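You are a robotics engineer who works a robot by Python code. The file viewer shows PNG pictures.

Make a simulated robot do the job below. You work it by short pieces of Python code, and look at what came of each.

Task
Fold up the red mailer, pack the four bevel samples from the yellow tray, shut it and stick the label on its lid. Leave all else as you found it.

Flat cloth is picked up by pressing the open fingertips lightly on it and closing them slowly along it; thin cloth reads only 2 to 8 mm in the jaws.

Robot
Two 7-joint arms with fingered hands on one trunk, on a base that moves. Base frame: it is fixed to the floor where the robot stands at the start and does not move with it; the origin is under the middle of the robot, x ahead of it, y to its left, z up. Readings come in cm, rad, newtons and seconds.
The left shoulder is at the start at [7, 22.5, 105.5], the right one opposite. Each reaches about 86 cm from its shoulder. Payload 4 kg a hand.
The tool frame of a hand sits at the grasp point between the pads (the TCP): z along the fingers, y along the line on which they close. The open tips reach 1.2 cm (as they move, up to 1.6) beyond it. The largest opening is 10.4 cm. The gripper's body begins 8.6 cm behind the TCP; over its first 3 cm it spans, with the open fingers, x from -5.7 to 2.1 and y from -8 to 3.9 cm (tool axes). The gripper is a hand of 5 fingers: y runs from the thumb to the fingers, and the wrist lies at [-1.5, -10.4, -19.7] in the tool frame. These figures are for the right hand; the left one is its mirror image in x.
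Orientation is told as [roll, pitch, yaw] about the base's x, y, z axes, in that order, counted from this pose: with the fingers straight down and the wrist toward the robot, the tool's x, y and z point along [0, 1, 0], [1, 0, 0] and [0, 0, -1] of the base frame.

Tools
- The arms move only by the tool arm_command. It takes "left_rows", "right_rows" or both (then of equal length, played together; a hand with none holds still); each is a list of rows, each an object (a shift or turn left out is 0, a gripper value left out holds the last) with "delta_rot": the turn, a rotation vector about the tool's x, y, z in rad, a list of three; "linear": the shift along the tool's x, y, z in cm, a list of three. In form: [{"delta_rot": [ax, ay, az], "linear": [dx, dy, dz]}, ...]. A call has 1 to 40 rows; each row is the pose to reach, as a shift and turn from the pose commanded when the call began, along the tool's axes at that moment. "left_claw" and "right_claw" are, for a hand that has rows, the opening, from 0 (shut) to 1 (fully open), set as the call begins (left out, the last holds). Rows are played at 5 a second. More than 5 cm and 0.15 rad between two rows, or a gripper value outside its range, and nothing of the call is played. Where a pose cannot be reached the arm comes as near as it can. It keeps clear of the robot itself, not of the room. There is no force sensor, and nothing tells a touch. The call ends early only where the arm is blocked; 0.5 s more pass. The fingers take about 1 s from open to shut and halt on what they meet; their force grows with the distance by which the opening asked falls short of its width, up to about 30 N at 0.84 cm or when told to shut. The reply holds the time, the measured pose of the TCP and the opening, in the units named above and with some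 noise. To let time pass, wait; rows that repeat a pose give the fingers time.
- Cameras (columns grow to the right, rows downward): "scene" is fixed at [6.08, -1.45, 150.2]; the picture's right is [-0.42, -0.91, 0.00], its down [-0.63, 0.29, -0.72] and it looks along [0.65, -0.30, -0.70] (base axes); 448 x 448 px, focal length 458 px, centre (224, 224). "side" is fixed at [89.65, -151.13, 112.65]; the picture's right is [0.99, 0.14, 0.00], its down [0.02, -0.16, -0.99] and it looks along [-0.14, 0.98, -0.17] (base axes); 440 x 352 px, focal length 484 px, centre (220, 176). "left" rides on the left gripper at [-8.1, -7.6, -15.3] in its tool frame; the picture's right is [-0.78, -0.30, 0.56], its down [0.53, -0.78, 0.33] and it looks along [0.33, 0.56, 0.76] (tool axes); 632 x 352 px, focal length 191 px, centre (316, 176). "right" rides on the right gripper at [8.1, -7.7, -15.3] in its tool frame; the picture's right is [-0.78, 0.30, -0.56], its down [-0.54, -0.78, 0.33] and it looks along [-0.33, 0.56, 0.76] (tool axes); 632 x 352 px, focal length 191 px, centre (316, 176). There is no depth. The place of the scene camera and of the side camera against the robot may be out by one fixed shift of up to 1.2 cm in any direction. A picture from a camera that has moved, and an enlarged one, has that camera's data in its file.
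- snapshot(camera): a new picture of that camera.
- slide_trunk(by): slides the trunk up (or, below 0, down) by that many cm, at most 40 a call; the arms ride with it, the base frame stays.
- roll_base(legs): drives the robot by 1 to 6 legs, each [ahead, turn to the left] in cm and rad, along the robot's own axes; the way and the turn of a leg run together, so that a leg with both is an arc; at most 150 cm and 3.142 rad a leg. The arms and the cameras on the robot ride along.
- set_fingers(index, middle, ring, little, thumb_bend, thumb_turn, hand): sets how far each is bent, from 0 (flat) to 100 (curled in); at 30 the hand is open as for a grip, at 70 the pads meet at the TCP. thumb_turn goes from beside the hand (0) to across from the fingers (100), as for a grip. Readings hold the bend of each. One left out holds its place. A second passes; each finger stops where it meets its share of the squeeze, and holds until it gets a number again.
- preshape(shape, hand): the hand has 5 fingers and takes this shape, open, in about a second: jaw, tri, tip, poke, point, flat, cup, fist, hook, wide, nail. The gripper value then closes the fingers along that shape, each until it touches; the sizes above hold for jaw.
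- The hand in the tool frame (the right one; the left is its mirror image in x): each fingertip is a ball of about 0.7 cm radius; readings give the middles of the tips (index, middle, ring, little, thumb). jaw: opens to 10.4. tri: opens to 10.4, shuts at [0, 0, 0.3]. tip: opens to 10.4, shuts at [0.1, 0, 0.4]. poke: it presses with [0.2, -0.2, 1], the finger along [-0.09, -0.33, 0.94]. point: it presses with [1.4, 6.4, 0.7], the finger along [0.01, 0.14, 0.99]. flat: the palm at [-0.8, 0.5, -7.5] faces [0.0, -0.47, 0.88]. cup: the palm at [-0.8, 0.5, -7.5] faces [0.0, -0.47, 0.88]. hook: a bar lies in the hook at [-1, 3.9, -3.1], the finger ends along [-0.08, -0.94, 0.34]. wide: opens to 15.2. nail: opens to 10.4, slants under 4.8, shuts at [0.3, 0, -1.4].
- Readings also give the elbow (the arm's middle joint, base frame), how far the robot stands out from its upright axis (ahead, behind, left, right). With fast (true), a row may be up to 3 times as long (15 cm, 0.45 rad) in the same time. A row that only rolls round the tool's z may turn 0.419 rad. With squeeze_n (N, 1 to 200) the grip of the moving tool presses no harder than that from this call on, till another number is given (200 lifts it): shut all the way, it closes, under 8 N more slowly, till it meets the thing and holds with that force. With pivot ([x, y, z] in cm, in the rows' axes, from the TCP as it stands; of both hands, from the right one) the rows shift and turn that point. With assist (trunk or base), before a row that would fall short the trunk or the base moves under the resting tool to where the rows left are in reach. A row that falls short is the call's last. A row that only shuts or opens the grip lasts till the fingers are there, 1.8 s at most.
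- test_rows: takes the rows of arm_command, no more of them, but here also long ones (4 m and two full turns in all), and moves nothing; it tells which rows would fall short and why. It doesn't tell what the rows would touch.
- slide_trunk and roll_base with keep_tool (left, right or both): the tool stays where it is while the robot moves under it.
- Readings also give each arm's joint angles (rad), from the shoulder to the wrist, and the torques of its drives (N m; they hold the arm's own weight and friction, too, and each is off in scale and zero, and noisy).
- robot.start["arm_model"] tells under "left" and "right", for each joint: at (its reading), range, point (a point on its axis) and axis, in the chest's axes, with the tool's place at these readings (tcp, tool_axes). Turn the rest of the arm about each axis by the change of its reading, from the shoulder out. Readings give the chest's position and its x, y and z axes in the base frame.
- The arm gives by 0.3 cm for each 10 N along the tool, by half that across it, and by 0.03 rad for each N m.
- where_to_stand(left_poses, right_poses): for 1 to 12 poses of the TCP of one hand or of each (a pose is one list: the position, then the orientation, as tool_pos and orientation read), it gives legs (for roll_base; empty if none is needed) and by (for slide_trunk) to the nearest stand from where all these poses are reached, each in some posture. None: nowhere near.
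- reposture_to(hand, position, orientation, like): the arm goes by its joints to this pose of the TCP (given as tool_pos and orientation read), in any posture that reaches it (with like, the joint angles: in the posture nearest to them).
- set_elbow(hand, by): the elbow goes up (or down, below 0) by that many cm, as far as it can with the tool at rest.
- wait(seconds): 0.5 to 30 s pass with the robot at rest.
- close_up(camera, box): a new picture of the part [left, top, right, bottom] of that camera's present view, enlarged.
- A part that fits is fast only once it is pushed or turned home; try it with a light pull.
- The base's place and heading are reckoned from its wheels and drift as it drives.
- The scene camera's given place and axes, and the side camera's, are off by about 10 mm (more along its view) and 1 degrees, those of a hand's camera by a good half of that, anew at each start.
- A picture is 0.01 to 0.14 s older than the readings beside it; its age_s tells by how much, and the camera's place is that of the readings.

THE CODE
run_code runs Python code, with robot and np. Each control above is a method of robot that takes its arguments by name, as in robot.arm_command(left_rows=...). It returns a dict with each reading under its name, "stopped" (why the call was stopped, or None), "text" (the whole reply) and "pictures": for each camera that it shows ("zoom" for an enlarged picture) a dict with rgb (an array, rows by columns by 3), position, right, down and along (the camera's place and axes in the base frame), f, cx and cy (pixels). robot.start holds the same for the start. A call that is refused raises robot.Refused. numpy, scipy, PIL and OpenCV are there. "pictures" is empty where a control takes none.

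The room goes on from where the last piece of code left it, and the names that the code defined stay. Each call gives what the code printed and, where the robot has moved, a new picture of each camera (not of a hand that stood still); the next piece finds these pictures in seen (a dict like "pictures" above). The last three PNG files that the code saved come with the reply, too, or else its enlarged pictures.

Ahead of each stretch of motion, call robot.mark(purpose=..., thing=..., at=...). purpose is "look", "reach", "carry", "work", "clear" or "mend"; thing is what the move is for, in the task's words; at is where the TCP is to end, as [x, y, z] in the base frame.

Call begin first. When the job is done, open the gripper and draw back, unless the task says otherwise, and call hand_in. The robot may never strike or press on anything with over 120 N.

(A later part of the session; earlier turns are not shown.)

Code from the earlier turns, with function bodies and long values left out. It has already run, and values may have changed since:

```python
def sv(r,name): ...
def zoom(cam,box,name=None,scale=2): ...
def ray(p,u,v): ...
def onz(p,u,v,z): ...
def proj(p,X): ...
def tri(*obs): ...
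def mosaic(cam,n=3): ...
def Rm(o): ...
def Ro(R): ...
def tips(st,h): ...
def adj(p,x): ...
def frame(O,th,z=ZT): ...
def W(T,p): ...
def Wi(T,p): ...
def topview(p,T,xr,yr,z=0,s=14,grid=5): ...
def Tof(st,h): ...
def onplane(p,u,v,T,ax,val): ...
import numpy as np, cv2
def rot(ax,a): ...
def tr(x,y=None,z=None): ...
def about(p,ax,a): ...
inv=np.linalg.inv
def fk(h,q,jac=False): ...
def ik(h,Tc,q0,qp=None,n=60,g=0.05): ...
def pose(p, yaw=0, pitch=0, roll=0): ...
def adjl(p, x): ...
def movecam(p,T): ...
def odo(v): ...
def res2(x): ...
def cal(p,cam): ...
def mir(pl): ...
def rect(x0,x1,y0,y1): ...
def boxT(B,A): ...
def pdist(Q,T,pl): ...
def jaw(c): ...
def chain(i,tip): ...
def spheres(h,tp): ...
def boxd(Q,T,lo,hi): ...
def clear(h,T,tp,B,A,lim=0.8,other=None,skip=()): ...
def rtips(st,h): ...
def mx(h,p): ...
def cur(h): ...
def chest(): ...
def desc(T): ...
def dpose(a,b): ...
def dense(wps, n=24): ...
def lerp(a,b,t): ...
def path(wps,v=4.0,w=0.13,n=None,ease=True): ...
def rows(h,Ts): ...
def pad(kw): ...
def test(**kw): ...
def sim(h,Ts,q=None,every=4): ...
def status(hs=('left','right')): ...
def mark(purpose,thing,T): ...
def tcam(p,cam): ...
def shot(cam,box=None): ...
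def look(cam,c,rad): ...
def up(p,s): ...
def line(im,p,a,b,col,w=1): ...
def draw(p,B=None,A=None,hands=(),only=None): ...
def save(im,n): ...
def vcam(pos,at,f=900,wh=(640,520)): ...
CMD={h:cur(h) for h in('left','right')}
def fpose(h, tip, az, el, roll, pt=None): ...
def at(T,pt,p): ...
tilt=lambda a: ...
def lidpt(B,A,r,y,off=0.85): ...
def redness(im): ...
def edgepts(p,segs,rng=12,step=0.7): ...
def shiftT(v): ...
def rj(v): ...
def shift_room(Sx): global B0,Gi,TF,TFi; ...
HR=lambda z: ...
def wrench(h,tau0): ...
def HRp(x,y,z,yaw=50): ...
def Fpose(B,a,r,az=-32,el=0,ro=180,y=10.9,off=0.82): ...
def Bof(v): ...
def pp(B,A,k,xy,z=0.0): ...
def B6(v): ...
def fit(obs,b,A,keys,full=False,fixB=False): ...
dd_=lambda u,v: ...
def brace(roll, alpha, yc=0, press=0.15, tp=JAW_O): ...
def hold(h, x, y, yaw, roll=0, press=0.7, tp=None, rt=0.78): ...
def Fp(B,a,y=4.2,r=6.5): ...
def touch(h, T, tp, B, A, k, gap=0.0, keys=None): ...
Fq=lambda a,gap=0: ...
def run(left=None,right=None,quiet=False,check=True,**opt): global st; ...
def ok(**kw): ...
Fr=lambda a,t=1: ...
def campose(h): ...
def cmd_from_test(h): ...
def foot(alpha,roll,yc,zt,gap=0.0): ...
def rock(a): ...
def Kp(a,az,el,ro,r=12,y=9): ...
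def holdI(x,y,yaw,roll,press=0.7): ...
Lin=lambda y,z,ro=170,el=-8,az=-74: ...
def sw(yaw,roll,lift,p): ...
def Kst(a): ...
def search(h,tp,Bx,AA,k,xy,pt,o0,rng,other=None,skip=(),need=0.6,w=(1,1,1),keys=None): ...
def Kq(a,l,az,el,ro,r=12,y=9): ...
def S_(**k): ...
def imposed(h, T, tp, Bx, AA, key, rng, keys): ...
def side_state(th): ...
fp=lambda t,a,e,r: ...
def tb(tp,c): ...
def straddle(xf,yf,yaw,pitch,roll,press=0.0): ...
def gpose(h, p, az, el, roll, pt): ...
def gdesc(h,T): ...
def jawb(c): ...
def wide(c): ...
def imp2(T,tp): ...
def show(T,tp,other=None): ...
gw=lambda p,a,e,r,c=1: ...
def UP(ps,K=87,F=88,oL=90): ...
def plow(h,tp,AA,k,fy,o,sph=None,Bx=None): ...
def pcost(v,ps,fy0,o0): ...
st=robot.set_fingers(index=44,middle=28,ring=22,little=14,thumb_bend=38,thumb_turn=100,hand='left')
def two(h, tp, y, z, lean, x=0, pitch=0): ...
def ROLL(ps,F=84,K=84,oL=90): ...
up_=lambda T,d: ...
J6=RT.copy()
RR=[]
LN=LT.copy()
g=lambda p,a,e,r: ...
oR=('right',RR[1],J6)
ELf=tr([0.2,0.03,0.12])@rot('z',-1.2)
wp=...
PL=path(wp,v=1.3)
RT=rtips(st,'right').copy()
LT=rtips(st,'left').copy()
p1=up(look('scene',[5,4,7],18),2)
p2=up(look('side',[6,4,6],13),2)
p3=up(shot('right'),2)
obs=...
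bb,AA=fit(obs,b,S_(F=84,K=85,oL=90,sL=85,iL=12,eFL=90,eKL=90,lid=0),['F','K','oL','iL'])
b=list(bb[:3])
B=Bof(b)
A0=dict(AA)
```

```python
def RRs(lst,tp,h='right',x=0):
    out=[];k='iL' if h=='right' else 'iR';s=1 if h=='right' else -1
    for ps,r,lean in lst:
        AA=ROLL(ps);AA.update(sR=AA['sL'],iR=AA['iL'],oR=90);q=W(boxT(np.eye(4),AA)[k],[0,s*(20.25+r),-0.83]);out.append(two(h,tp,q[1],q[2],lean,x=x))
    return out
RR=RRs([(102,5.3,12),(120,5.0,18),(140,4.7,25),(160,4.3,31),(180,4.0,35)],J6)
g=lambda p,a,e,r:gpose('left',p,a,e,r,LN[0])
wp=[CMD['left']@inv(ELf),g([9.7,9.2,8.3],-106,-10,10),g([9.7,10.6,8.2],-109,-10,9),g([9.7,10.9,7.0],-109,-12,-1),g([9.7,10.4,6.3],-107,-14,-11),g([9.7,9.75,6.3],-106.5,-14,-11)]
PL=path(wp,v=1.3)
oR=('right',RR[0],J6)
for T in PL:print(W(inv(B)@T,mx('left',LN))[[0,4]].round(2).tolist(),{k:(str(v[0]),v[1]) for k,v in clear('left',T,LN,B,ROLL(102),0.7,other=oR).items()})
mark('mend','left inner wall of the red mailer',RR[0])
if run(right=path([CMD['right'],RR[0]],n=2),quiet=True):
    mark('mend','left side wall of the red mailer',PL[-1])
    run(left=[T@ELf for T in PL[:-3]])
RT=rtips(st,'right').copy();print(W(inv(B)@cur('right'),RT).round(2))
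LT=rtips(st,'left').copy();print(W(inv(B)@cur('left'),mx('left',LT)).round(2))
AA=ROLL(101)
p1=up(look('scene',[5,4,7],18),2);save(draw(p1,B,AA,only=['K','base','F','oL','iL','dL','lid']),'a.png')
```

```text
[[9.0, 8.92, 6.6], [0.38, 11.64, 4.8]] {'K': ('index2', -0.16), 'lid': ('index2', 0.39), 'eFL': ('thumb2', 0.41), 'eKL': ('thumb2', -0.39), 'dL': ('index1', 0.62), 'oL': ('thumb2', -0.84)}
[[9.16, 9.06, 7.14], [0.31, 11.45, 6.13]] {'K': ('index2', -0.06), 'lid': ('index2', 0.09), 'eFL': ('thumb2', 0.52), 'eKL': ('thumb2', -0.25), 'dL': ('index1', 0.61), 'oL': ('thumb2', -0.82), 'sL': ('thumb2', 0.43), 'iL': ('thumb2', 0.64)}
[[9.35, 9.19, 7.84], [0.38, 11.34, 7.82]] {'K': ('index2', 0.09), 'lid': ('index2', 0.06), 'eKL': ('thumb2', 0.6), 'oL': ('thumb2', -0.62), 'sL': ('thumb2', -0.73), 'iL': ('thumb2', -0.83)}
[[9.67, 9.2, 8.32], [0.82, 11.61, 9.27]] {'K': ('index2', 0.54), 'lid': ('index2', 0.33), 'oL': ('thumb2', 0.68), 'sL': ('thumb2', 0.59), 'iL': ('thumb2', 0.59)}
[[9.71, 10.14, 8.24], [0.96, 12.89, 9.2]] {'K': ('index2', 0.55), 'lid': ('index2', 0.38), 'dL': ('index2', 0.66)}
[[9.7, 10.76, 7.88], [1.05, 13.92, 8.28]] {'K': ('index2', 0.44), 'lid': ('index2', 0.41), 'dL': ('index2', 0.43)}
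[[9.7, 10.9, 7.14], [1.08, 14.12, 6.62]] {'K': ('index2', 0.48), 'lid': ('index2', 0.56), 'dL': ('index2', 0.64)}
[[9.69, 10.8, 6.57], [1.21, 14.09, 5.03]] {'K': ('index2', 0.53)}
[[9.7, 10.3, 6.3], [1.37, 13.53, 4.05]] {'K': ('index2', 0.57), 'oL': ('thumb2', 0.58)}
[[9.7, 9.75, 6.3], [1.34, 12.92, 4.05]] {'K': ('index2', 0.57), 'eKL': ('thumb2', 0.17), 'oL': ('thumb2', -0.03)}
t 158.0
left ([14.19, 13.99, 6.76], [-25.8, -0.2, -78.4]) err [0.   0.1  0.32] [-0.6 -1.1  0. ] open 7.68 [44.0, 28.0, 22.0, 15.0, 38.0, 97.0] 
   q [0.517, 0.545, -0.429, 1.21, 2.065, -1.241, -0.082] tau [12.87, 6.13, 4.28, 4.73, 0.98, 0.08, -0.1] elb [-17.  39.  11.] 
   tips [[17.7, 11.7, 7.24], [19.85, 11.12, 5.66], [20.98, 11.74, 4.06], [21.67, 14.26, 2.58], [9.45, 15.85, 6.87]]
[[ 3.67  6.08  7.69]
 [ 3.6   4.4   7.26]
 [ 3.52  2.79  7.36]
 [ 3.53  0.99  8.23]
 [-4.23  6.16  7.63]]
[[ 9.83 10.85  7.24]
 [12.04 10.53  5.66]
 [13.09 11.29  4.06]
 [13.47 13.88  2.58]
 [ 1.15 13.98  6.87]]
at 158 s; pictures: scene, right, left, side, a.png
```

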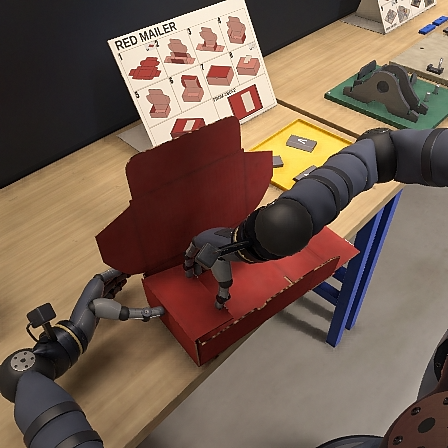

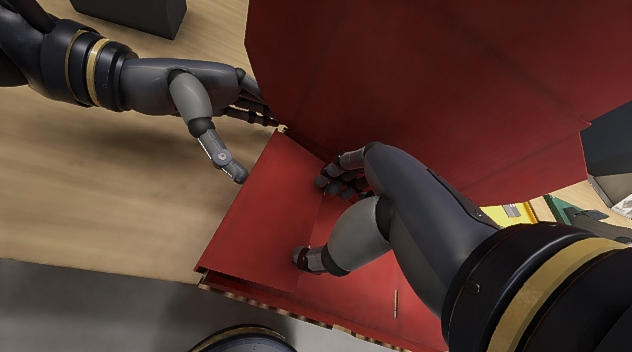

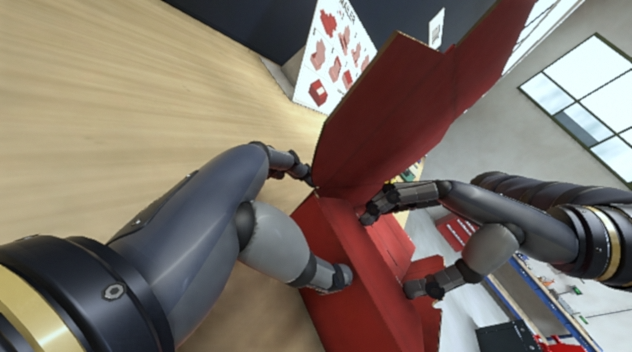

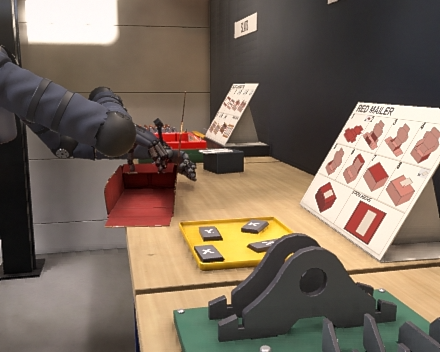

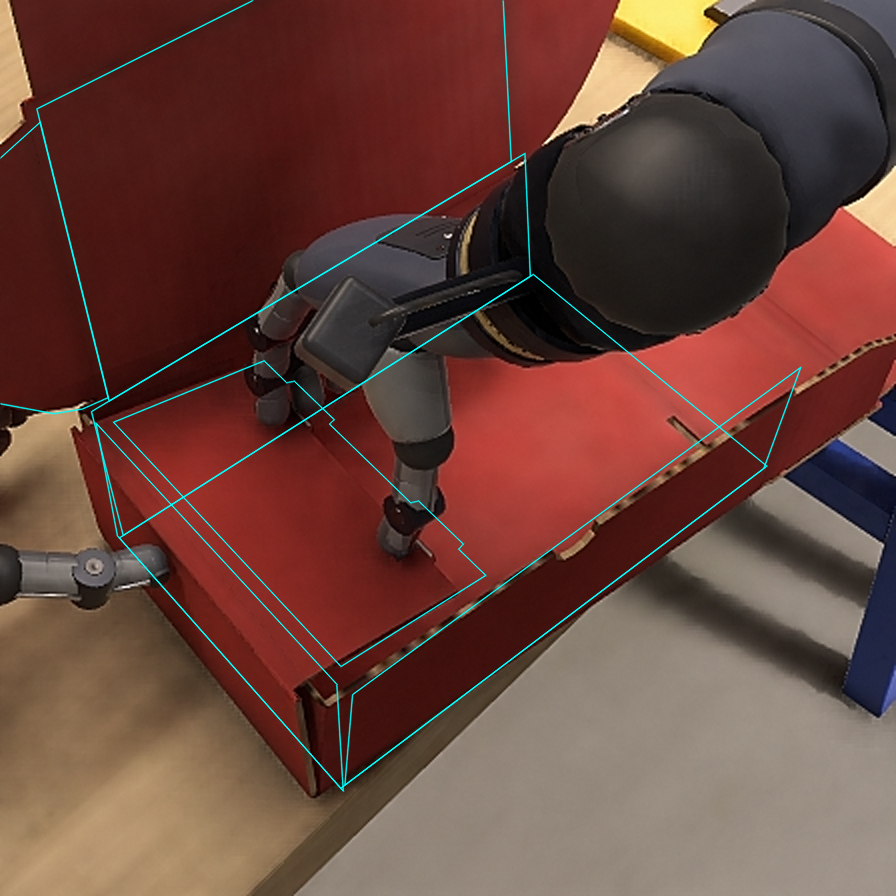

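```python
p2=up(look('side',[5,2,5],14),2);save(p2['rgb'],'b.png')
p3=up(shot('right'),2);save(p3['rgb'],'c.png')
p1=up(look('scene',[5,4,6],20),2);save(p1['rgb'],'a.png')
```

```text
at 158 s; pictures: b.png, c.png, a.png
```

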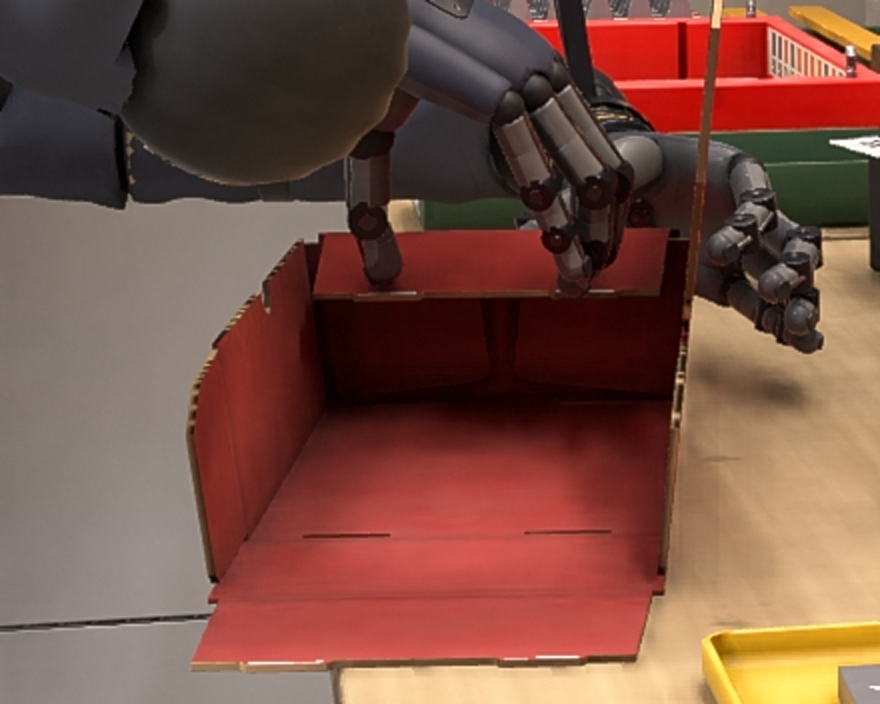

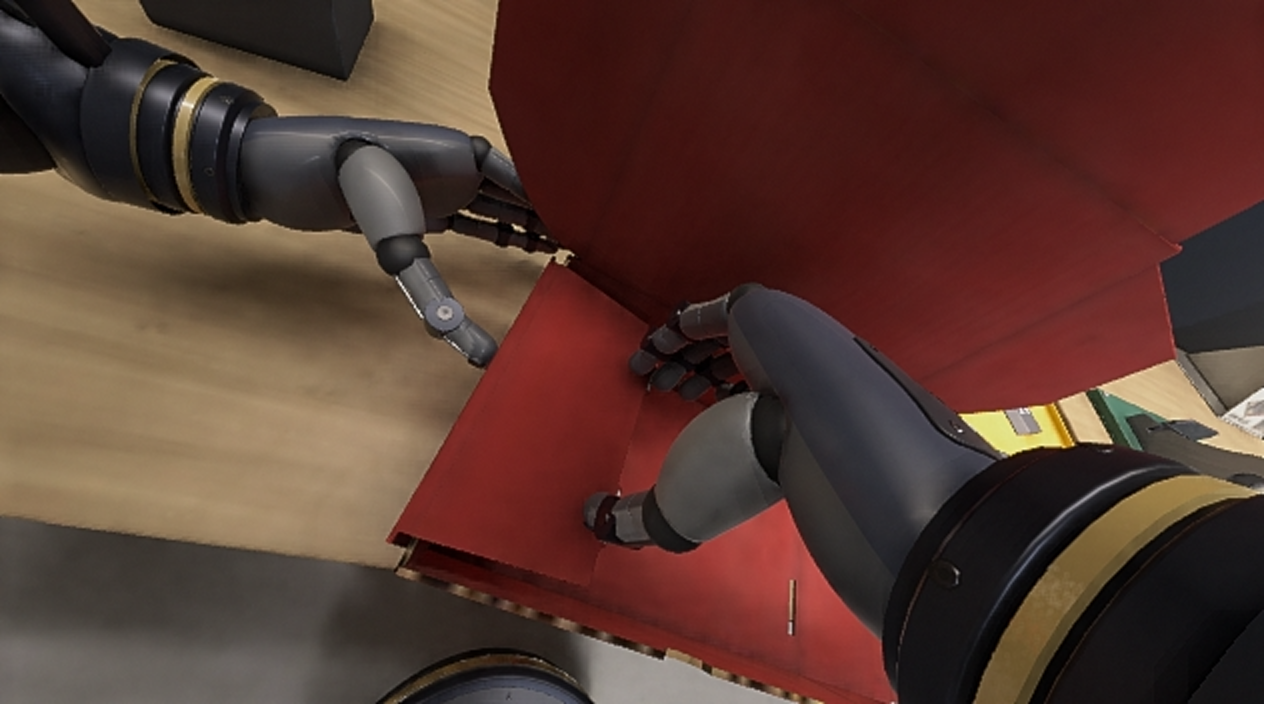

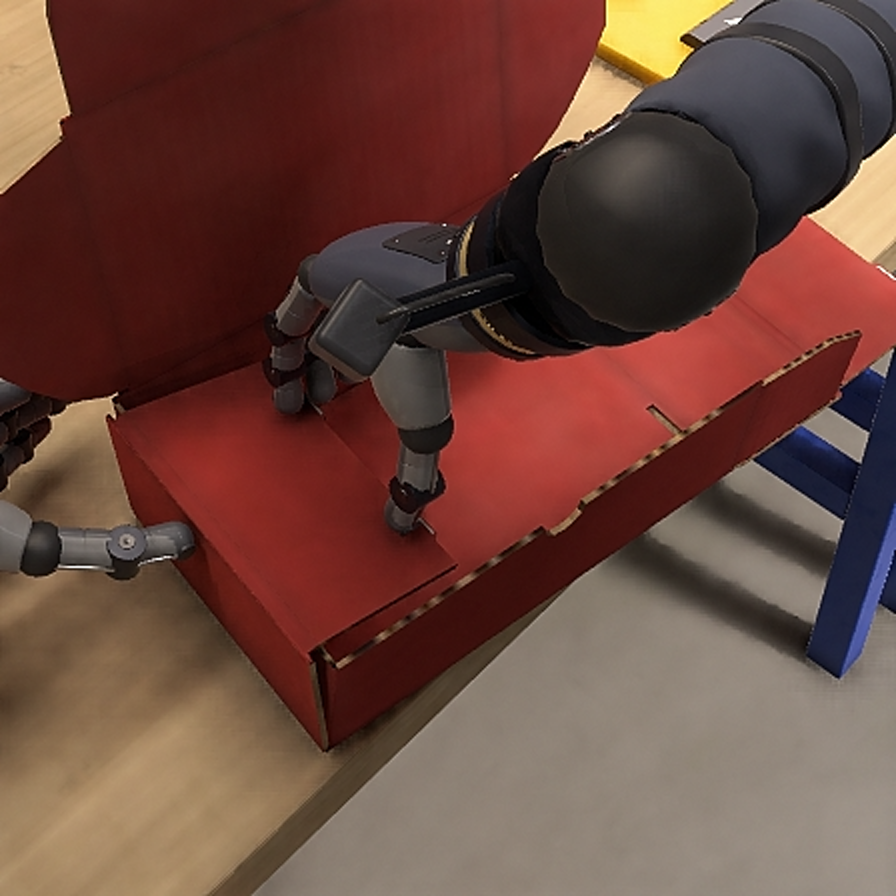

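```python
obs=[(p1,'oL',(-7.8,12.05),(326,750)),(p1,'oL',(-7.8,19.7),(309,657)),(p1,'oL',(7.8,19.7),(107,417)),(p1,'F',(-15.25,11.85),(338,667)),(p1,'lid',(30.2,11),(63,120)),(p1,'iL',(-7.08,27.62),(456,566)),(p1,'eFR',(-13.4,-19.03),(858,333)),
(p2,'oR',(-7.8,-19.7),(208,601)),(p2,'oR',(7.8,-19.7),(665,593)),(p2,'iR',(-7.08,-27.62),(192,666)),(p2,'iR',(7.08,-27.62),(638,658)),(p2,'iL',(-7.08,27.62),(313,296)),(p2,'iL',(7.08,27.62),(660,293)),(p2,'eFR',(-13.4,-19.03),(190,430)),
(p3,'oL',(-7.8,19.7),(387,539)),(p3,'F',(-15.25,11.85),(398,573)),(p3,'iL',(-7.08,27.62),(590,585))]
bb,AA=fit(obs,b,A0,['F','K','oL','iL'])
b=list(bb[:3]);B=Bof(b);A0=dict(AA)
print(W(inv(B)@cur('right'),RT).round(2));print(W(inv(B)@cur('left'),mx('left',LT)).round(2))
print(clear('left',cur('left'),LT,B,AA,1.0),clear('right',cur('right'),RT,B,AA,1.0))
print(W(B,[[-7.65,12,0],[-7.65,-12,0],[-7.1,-27.6,0],[7.1,-27.6,0]]).round(1))
```

```text
b [ 6.64  2.74 -9.24  0.    0.    0.  ] {'F': 82.9, 'K': 83.4, 'lid': 0.0, 'eKL': 90.0, 'eFL': 90.0, 'oL': 86.4, 'sL': 85.0, 'iL': 20.3} res mm [1.4, 0.6, 1.1, 1.7, 0.5, -1.1, -0.1, 0.2, -0.4, 0.4, -0.4, 0.3, 2.1, -0.8, 0.6, -0.3, -0.1, 0.1, 0.4, 0.0, -0.6, 0.3, 1.1, -0.4, 0.0, -0.5, -0.1, 1.4, 1.1, 0.2, -0.7, -0.9, -1.6, -0.7]
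[[ 3.51  5.6   7.69]
 [ 3.51  3.91  7.26]
 [ 3.5   2.31  7.36]
 [ 3.58  0.51  8.23]
 [-4.39  5.36  7.63]]
[[ 9.48 10.62  7.24]
 [11.7  10.39  5.66]
 [12.71 11.19  4.06]
 [12.99 13.79  2.58]
 [ 0.67 13.39  6.87]]
{'K': ('index2', 0.17), 'lid': ('index2', 0.23), 'eKL': ('index2', 0.59), 'dL': ('index2', 0.38), 'oL': ('thumb2', 0.02), 'sL': ('thumb2', 0.33), 'iL': ('thumb2', 0.8)} {'iL': ('thumb2', 0.27)}
[[  1.   15.8   0. ]
 [ -2.8  -7.9   0. ]
 [ -4.8 -23.4   0. ]
 [  9.2 -25.6   0. ]]
at 158 s; pictures: none, as the robot has not moved
```

```python
g=lambda p,a,e,r:gpose('left',p,a,e,r,LN[0])
RR=RRs([(106,5.7,10),(120,5.2,16),(140,4.7,25),(160,4.3,31),(170,4.15,33)],J6)
PRr=path([CMD['right']]+RR,v=0.9)
PL=path([CMD['left']@inv(ELf),g([9.6,10.2,6.5],-106.5,-13,-7),g([9.6,9.8,6.3],-106.5,-14,-10)],n=3)
for T in PL:print(W(inv(B)@T,mx('left',LN))[[0,4]].round(2).tolist())
PRr=[CMD['right']]*2+PRr
mark('work','left inner wall of the red mailer',PRr[-1])
run(left=[T@ELf for T in PL],right=PRr)
RT=rtips(st,'right').copy();print(W(inv(B)@cur('right'),RT).round(2))
LT=rtips(st,'left').copy();print(W(inv(B)@cur('left'),mx('left',LT)).round(2))
AA=ROLL(168)
p1=up(look('scene',[5,4,7],18),2);save(draw(p1,B,AA,only=['K','base','F','oL','iL','dL','lid']),'a.png')
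p2=up(look('side',[6,6,5],12),2);save(draw(p2,B,AA,only=['base','iL','F']),'b.png')
p3=up(shot('right'),2);save(p3['rgb'],'c.png')
```

```text
[[9.52, 10.51, 6.81], [0.84, 13.45, 5.74]]
[[9.6, 10.23, 6.53], [1.04, 13.26, 4.93]]
[[9.6, 9.8, 6.3], [1.19, 12.94, 4.2]]
t 160.8
left ([14.66, 13.36, 5.09], [-28.1, 9.6, -75.6]) err [0.09 0.28 0.15] [-0.3 -1.  -0.2] open 7.49 [44.0, 28.0, 22.0, 15.0, 37.0, 96.0] 
   q [0.529, 0.469, -0.393, 1.093, 2.08, -1.302, -0.335] tau [13.82, 2.35, 2.77, 6.02, 1.32, 0.01, 0.03] elb [-17.  37.  11.] 
   tips [[17.93, 10.97, 6.24], [20.3, 10.26, 5.08], [21.71, 10.78, 3.68], [22.75, 13.23, 2.27], [10.13, 15.36, 4.55]]
right ([7.93, 11.99, 4.02], [-13.8, -1.5, 33.1]) err [ 0.1  -0.18  0.03] [ 0.  -0.3 -0.2] open 6.28 [46.0, 45.0, 45.0, 45.0, 46.0, 100.0] 
   q [0.929, 0.239, -1.438, 1.906, 0.213, -1.415, 2.042] tau [14.25, -3.49, 5.8, 5.47, -0.57, 1.25, -0.02] elb [ -6. -28.  16.] 
   tips [[11.83, 11.79, 3.92], [11.58, 10.37, 2.95], [11.26, 8.87, 2.47], [10.95, 6.9, 2.64], [4.06, 12.93, 3.79]]
[[ 3.67  9.76  3.92]
 [ 3.65  8.33  2.95]
 [ 3.58  6.79  2.47]
 [ 3.58  4.8   2.64]
 [-4.19  9.65  3.79]]
[[ 9.82  9.93  6.24]
 [12.28  9.61  5.08]
 [13.58 10.36  3.68]
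 [14.21 12.93  2.27]
 [ 1.42 13.01  4.55]]
at 161 s; pictures: scene, right, left, side, a.png, b.png, c.png
```

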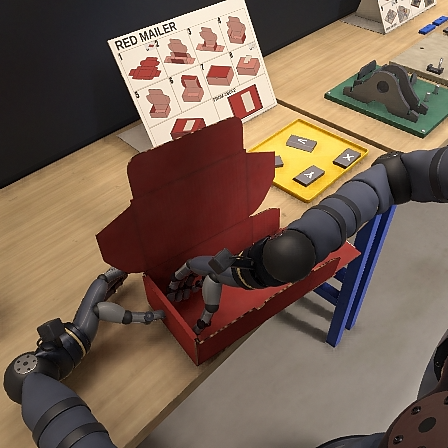

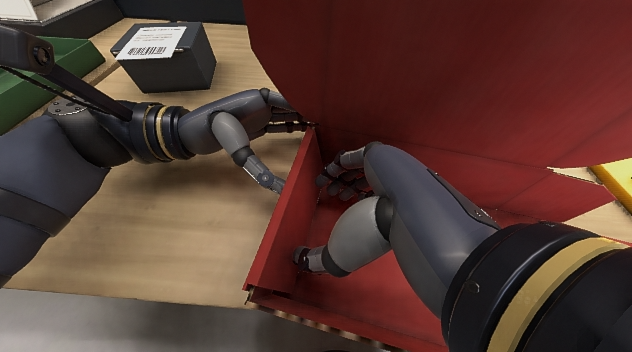

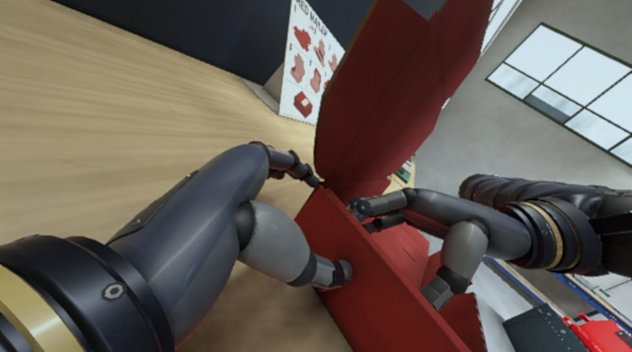

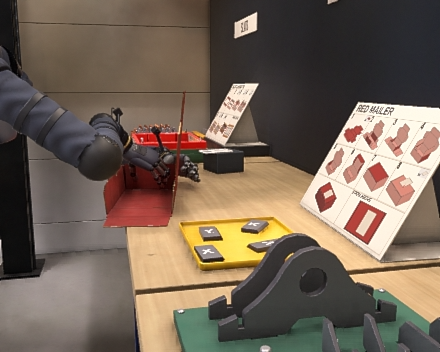

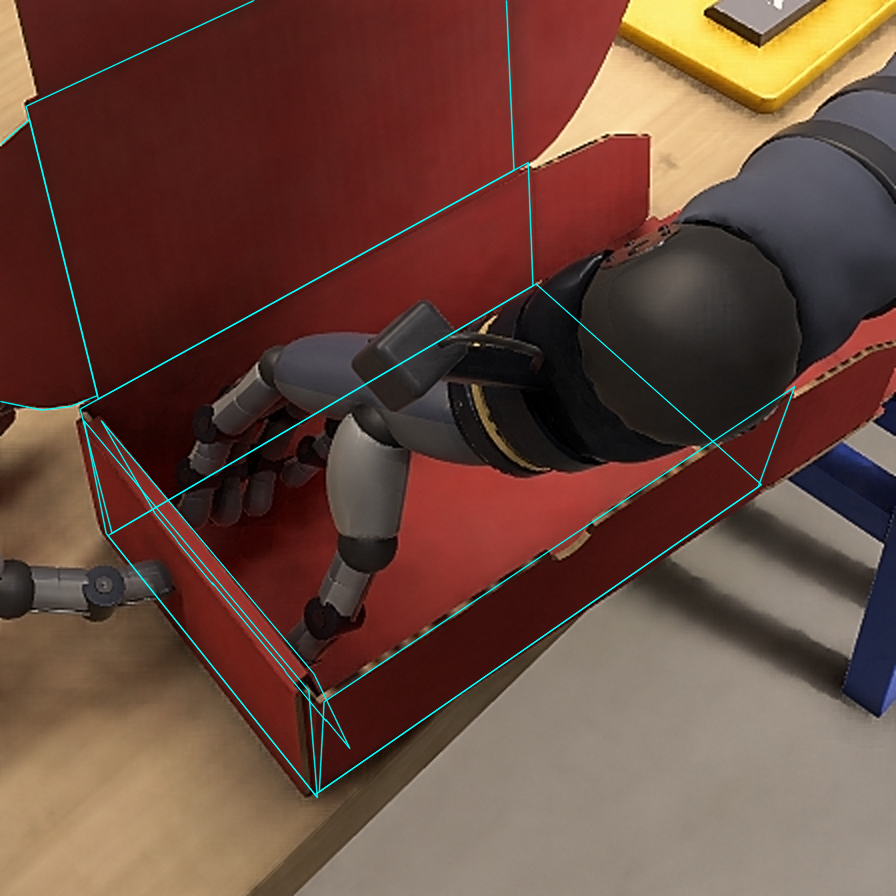

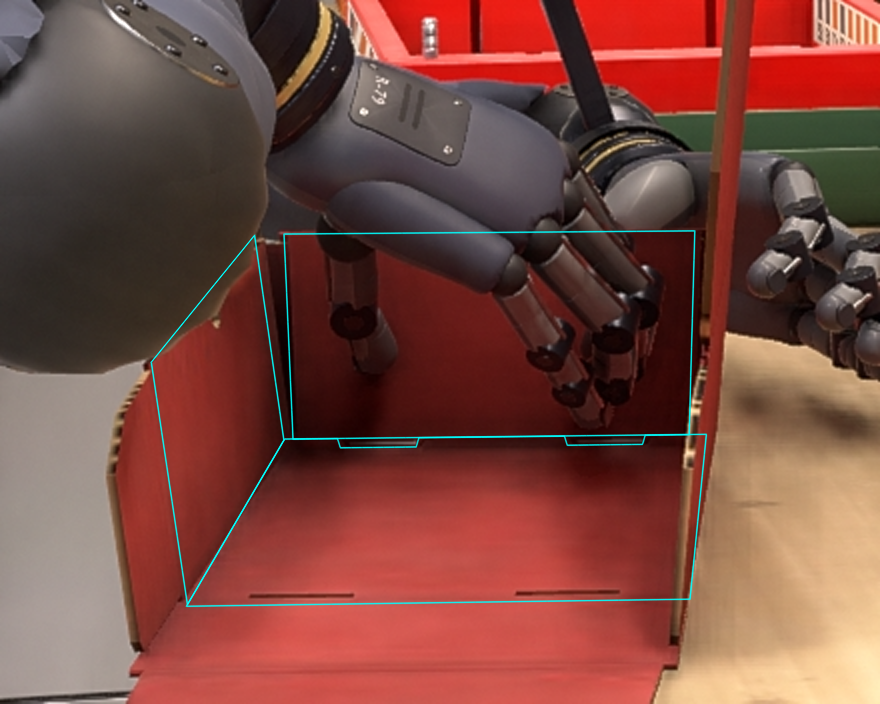

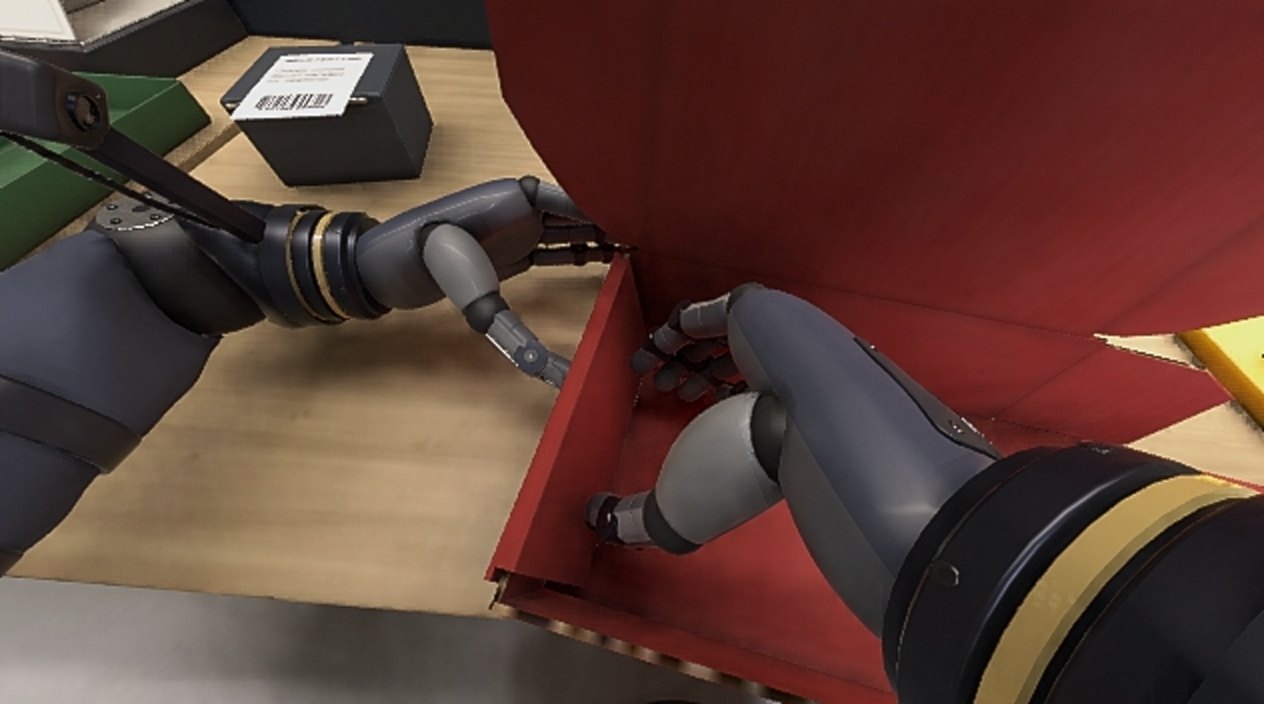

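```python
TR=two('right',J6,11.2,3.6,35);TL=B@tr([-0.3,-0.45,-0.2])@inv(B)@CMD['left']
mark('work','tabs of the left inner wall',TR)
run(left=path([CMD['left'],TL],n=5),right=path([CMD['right'],TR],n=5))
print(st['text'][:300])
RT=rtips(st,'right').copy();print(W(inv(B)@cur('right'),RT).round(2))
LT=rtips(st,'left').copy();print(W(inv(B)@cur('left'),mx('left',LT)).round(2))
AA=ROLL(180)
p1=up(look('scene',[2,12,5],11),2);save(p1['rgb'],'a.png')
p2=up(look('side',[7,12,3],9),2);save(p2['rgb'],'b.png')
p3=up(shot('right',[200,100,440,330]),2);save(p3['rgb'],'c.png')
```

```text
t 162.4
left ([14.4, 13.42, 5.23], [-28.8, 9.5, -75.4]) err [0.2  0.74 0.49] [-0.1 -1.1 -0.9] open 7.75 [44.0, 28.0, 22.0, 15.0, 39.0, 98.0] 
   q [0.529, 0.473, -0.394, 1.096, 2.08, -1.312, -0.333] tau [10.69, -1.12, 0.0, 6.78, 0.94, -0.32, -0.14] elb [-16.  37.  11.] 
   tips [[17.64, 10.99, 6.38], [20.01, 10.25, 5.22], [21.43, 10.77, 3.82], [22.49, 13.2, 2.41], [9.7, 15.68, 4.55]]
right ([8.27, 12.9, 3.95], [-13.8, -1.5, 34.8]) err [ 0.23 -0.49  0.19] [-0.3 -0.5 -0.3] open 5.68 [49.0, 47.0, 45.0, 45.0, 49.0, 100.0] 
   q [0.915, 0.222, -1.433, 1.881, 0.187, -1.389, 2.054] tau [13.19, -7.04, 4.95, 4.54, -0.21, 2.59, 0.09] elb [ -6. -27.  16.] 
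   tips [[11.77, 12.54, 3.78], [11.71, 11.32, 2.96], [11.61, 9.82, 2.34], [11.29, 7.85, 2.45], [4.94, 13.55, 3.54]]
time_s: 162.4
left_tool_pos: [55.15, -10.32, 87.27]
left_orientation: [-1.316, -0.166, -0.129]
left_opening: 7.75
left_shape: fingers
left_bend: [44.0, 28.0, 22.0, 15.0, 39.0, 98.0]
left_fingertips: [[-0.6, 4.15, 0.43], [1.02, 6.35, 0.34], [2.8, 7.1, -0.37], [4.77, 6.63, -2.59], [-0.26, -5.25, 0.23]
[[ 3.49 10.49  3.78]
 [ 3.63  9.28  2.96]
 [ 3.77  7.79  2.34]
 [ 3.77  5.79  2.45]
 [-3.41 10.39  3.54]]
[[ 9.54  9.9   6.38]
 [11.99  9.56  5.22]
 [13.31 10.29  3.82]
 [13.96 12.87  2.41]
 [ 0.94 13.26  4.55]]
at 163 s; pictures: scene, right, left, side, a.png, b.png, c.png
```

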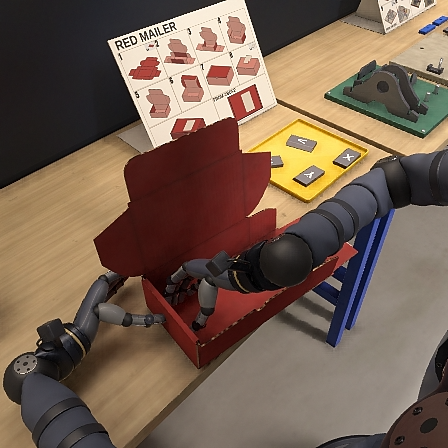

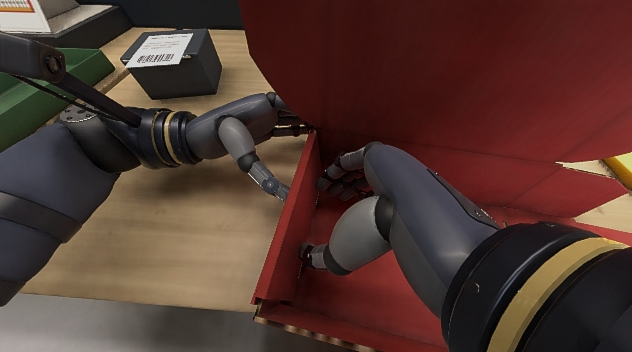

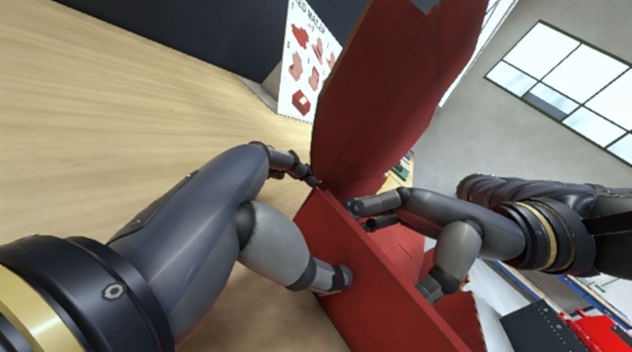

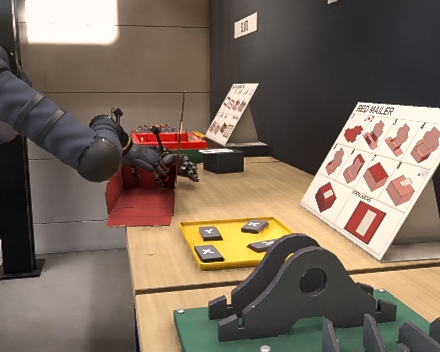

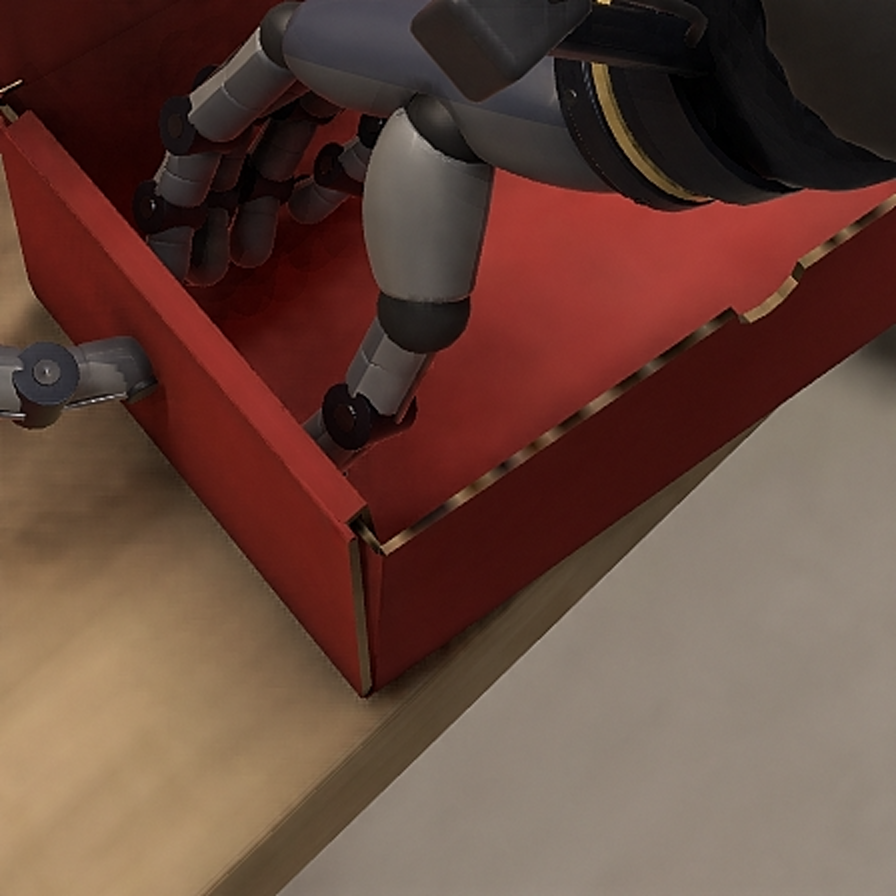

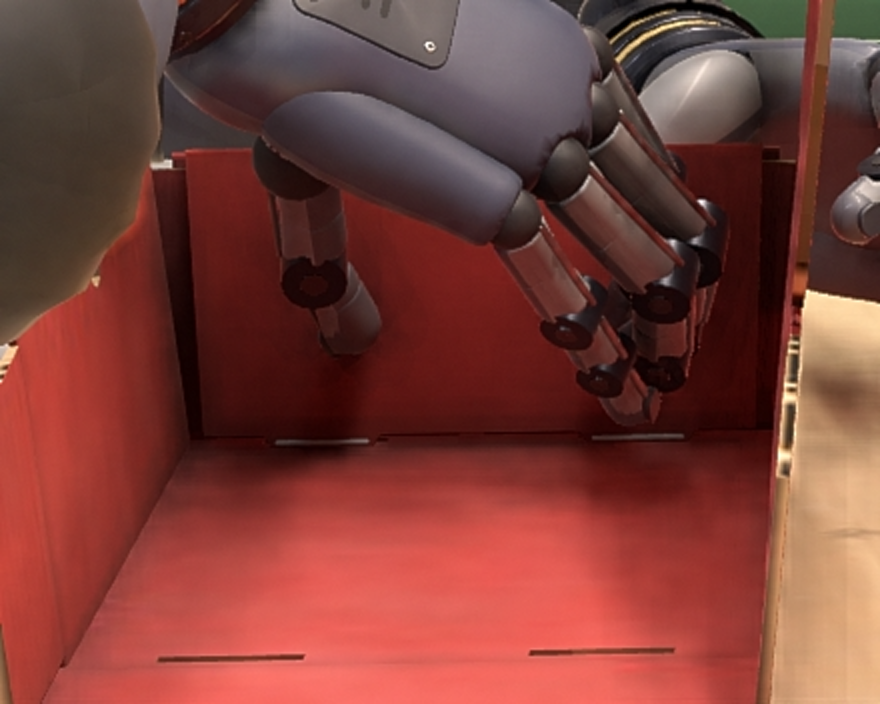

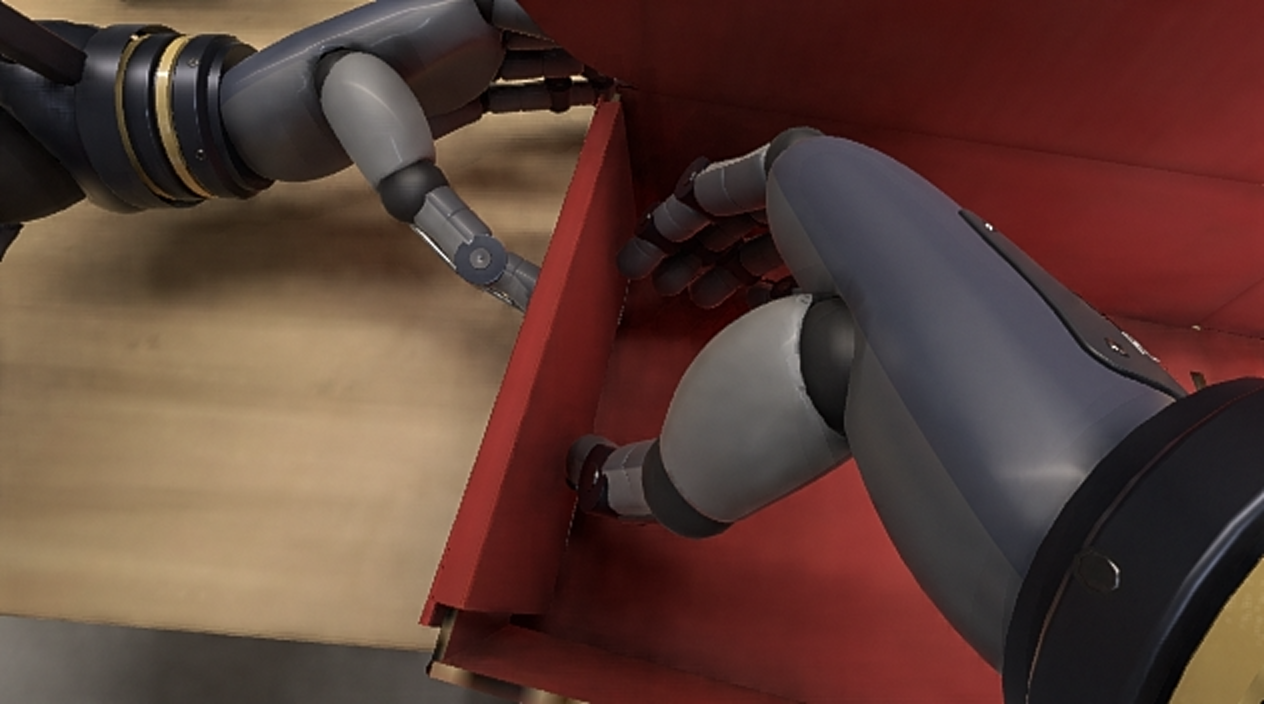

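```python
TR=B@tr([0,0.6,0.0])@inv(B)@CMD['right'];TL=B@tr([0,-0.45,-0.5])@inv(B)@CMD['left']
mark('work','tabs of the left inner wall',TR)
run(left=path([CMD['left'],TL],n=4),right=path([CMD['right'],TR],n=4))
RT=rtips(st,'right').copy();print(W(inv(B)@cur('right'),RT).round(2))
LT=rtips(st,'left').copy();print(W(inv(B)@cur('left'),mx('left',LT)).round(2))
p1=up(look('scene',[2,12,5],11),2);save(p1['rgb'],'a.png')
p2=up(look('side',[7,12,3],9),2);save(p2['rgb'],'b.png')
p3=up(shot('right',[200,100,440,330]),2);save(p3['rgb'],'c.png')
```

```text
t 163.9
left ([14.48, 13.1, 4.99], [-28.9, 9.2, -75.6]) err [0.35 0.86 0.75] [-0.1 -0.7 -1. ] open 7.8 [44.0, 28.0, 22.0, 15.0, 40.0, 96.0] 
   q [0.536, 0.463, -0.4, 1.079, 2.075, -1.316, -0.337] tau [8.7, -3.07, -1.48, 6.16, 0.14, -0.61, -0.55] elb [-16.  37.  11.] 
   tips [[17.72, 10.66, 6.12], [20.08, 9.91, 4.94], [21.49, 10.43, 3.53], [22.55, 12.86, 2.11], [9.69, 15.24, 4.49]]
right ([8.33, 13.18, 3.79], [-14.2, -1.6, 34.5]) err [ 0.2  -0.81  0.03] [-0.5 -0.3 -0.6] open 5.98 [48.0, 46.0, 45.0, 45.0, 47.0, 100.0] 
   q [0.915, 0.206, -1.433, 1.864, 0.187, -1.395, 2.053] tau [14.01, -10.16, 5.87, 5.83, -0.3, 3.79, 0.2] elb [ -6. -27.  16.] 
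   tips [[11.95, 12.65, 3.59], [11.86, 11.67, 2.7], [11.65, 10.07, 2.18], [11.32, 8.1, 2.3], [4.67, 13.74, 3.36]]
[[ 3.65 10.63  3.59]
 [ 3.72  9.65  2.7 ]
 [ 3.77  8.04  2.18]
 [ 3.76  6.04  2.3 ]
 [-3.72 10.54  3.36]]
[[ 9.67  9.59  6.12]
 [12.11  9.24  4.94]
 [13.42  9.97  3.53]
 [14.08 12.54  2.11]
 [ 1.   12.83  4.49]]
at 164 s; pictures: scene, right, left, side, a.png, b.png, c.png
```

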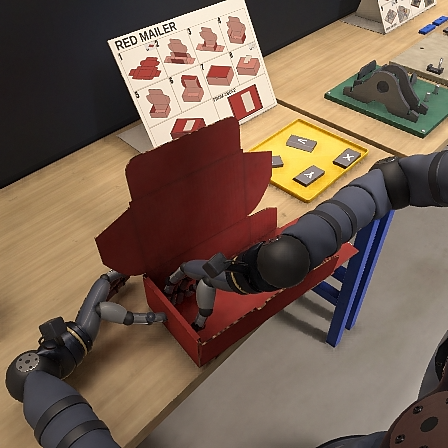

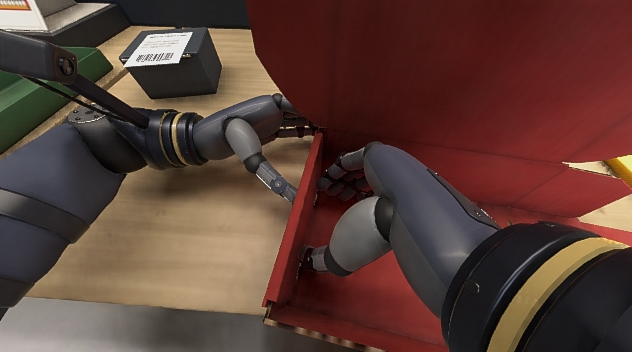

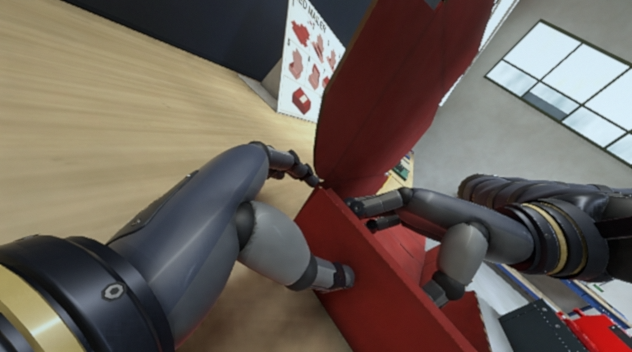

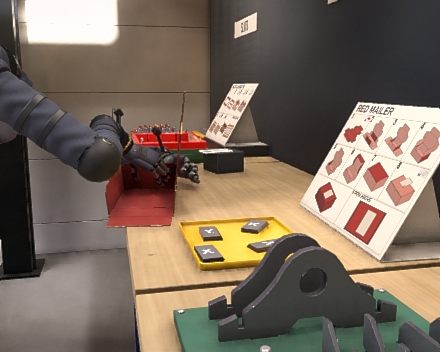

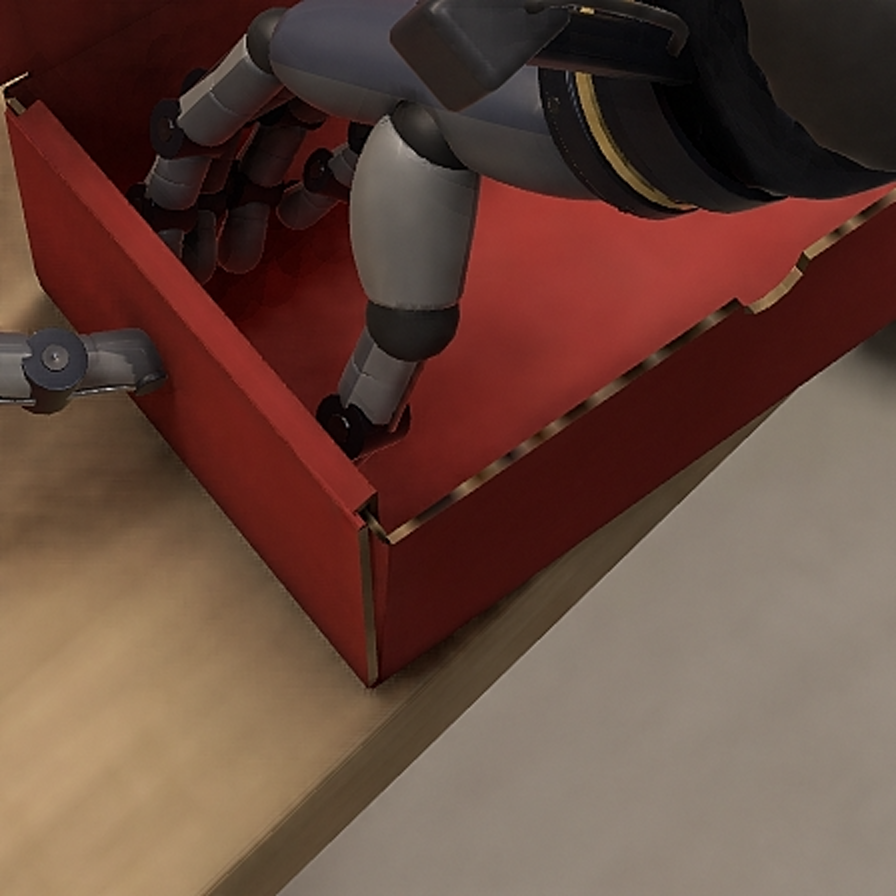

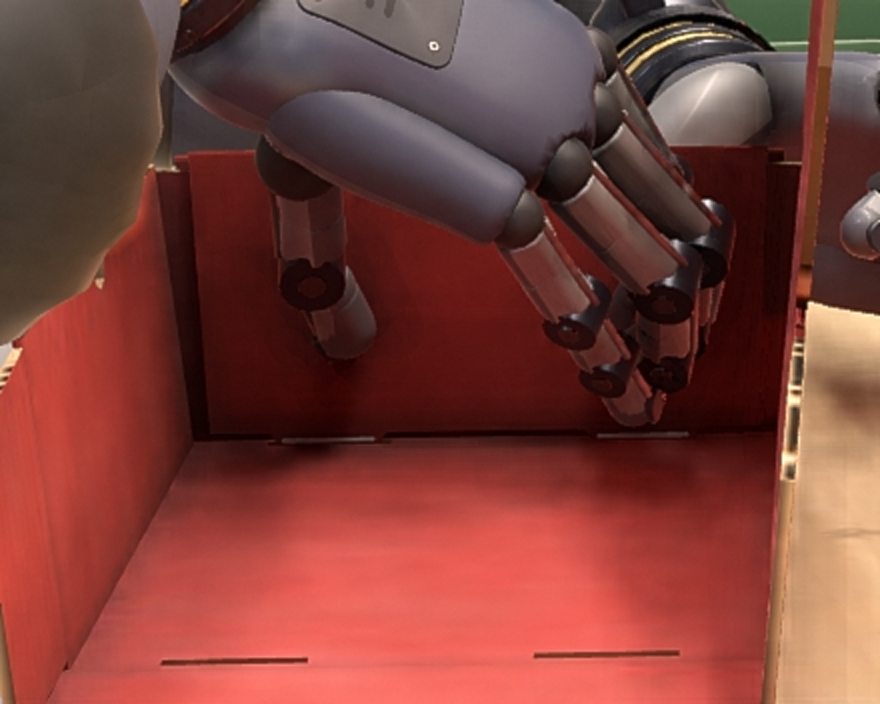

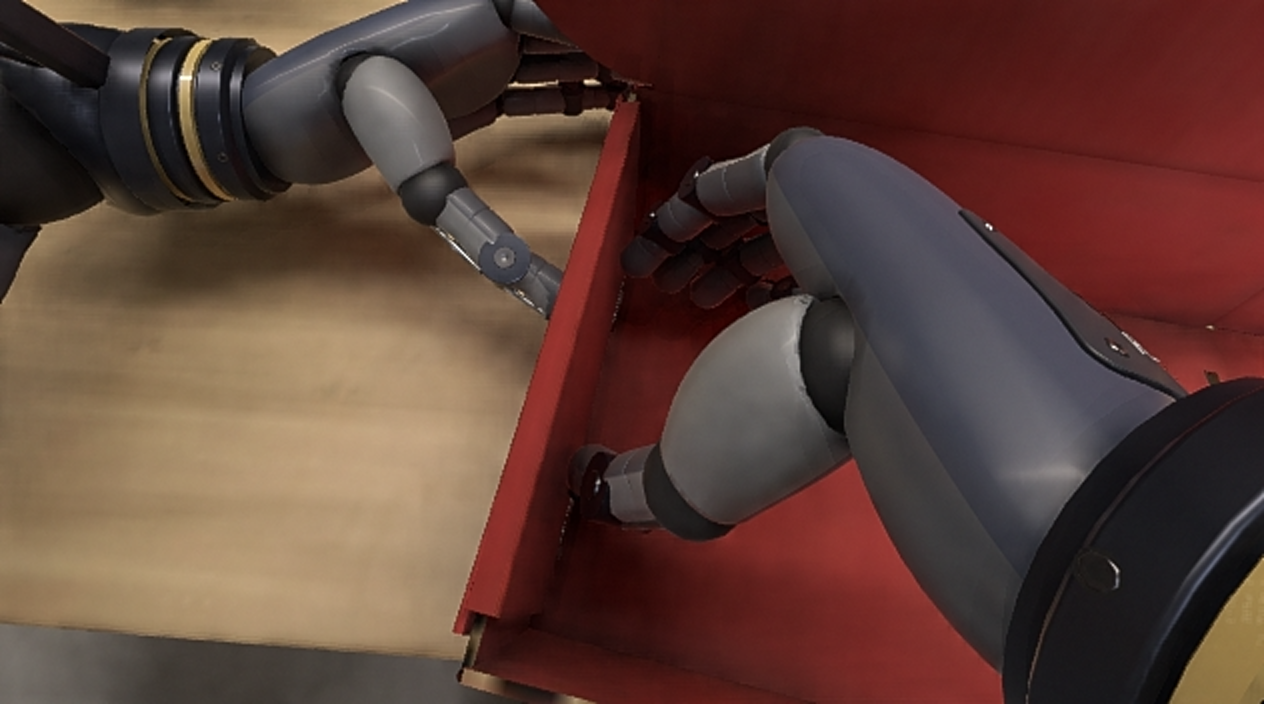

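```python
AA=ROLL(180)
c=W(B,[-4,11.5,0.5]);p2=up(look('side',c,3.2),2);save(p2['rgb'],'a.png');print(p2['f'])
c=W(B,[4,11.5,0.5]);p4=up(look('side',c,3.2),2);save(p4['rgb'],'b.png')
p3=up(shot('right',[270,140,350,290]),2);save(p3['rgb'],'c.png')
```

```text
15473.8
at 164 s; pictures: a.png, b.png, c.png
```

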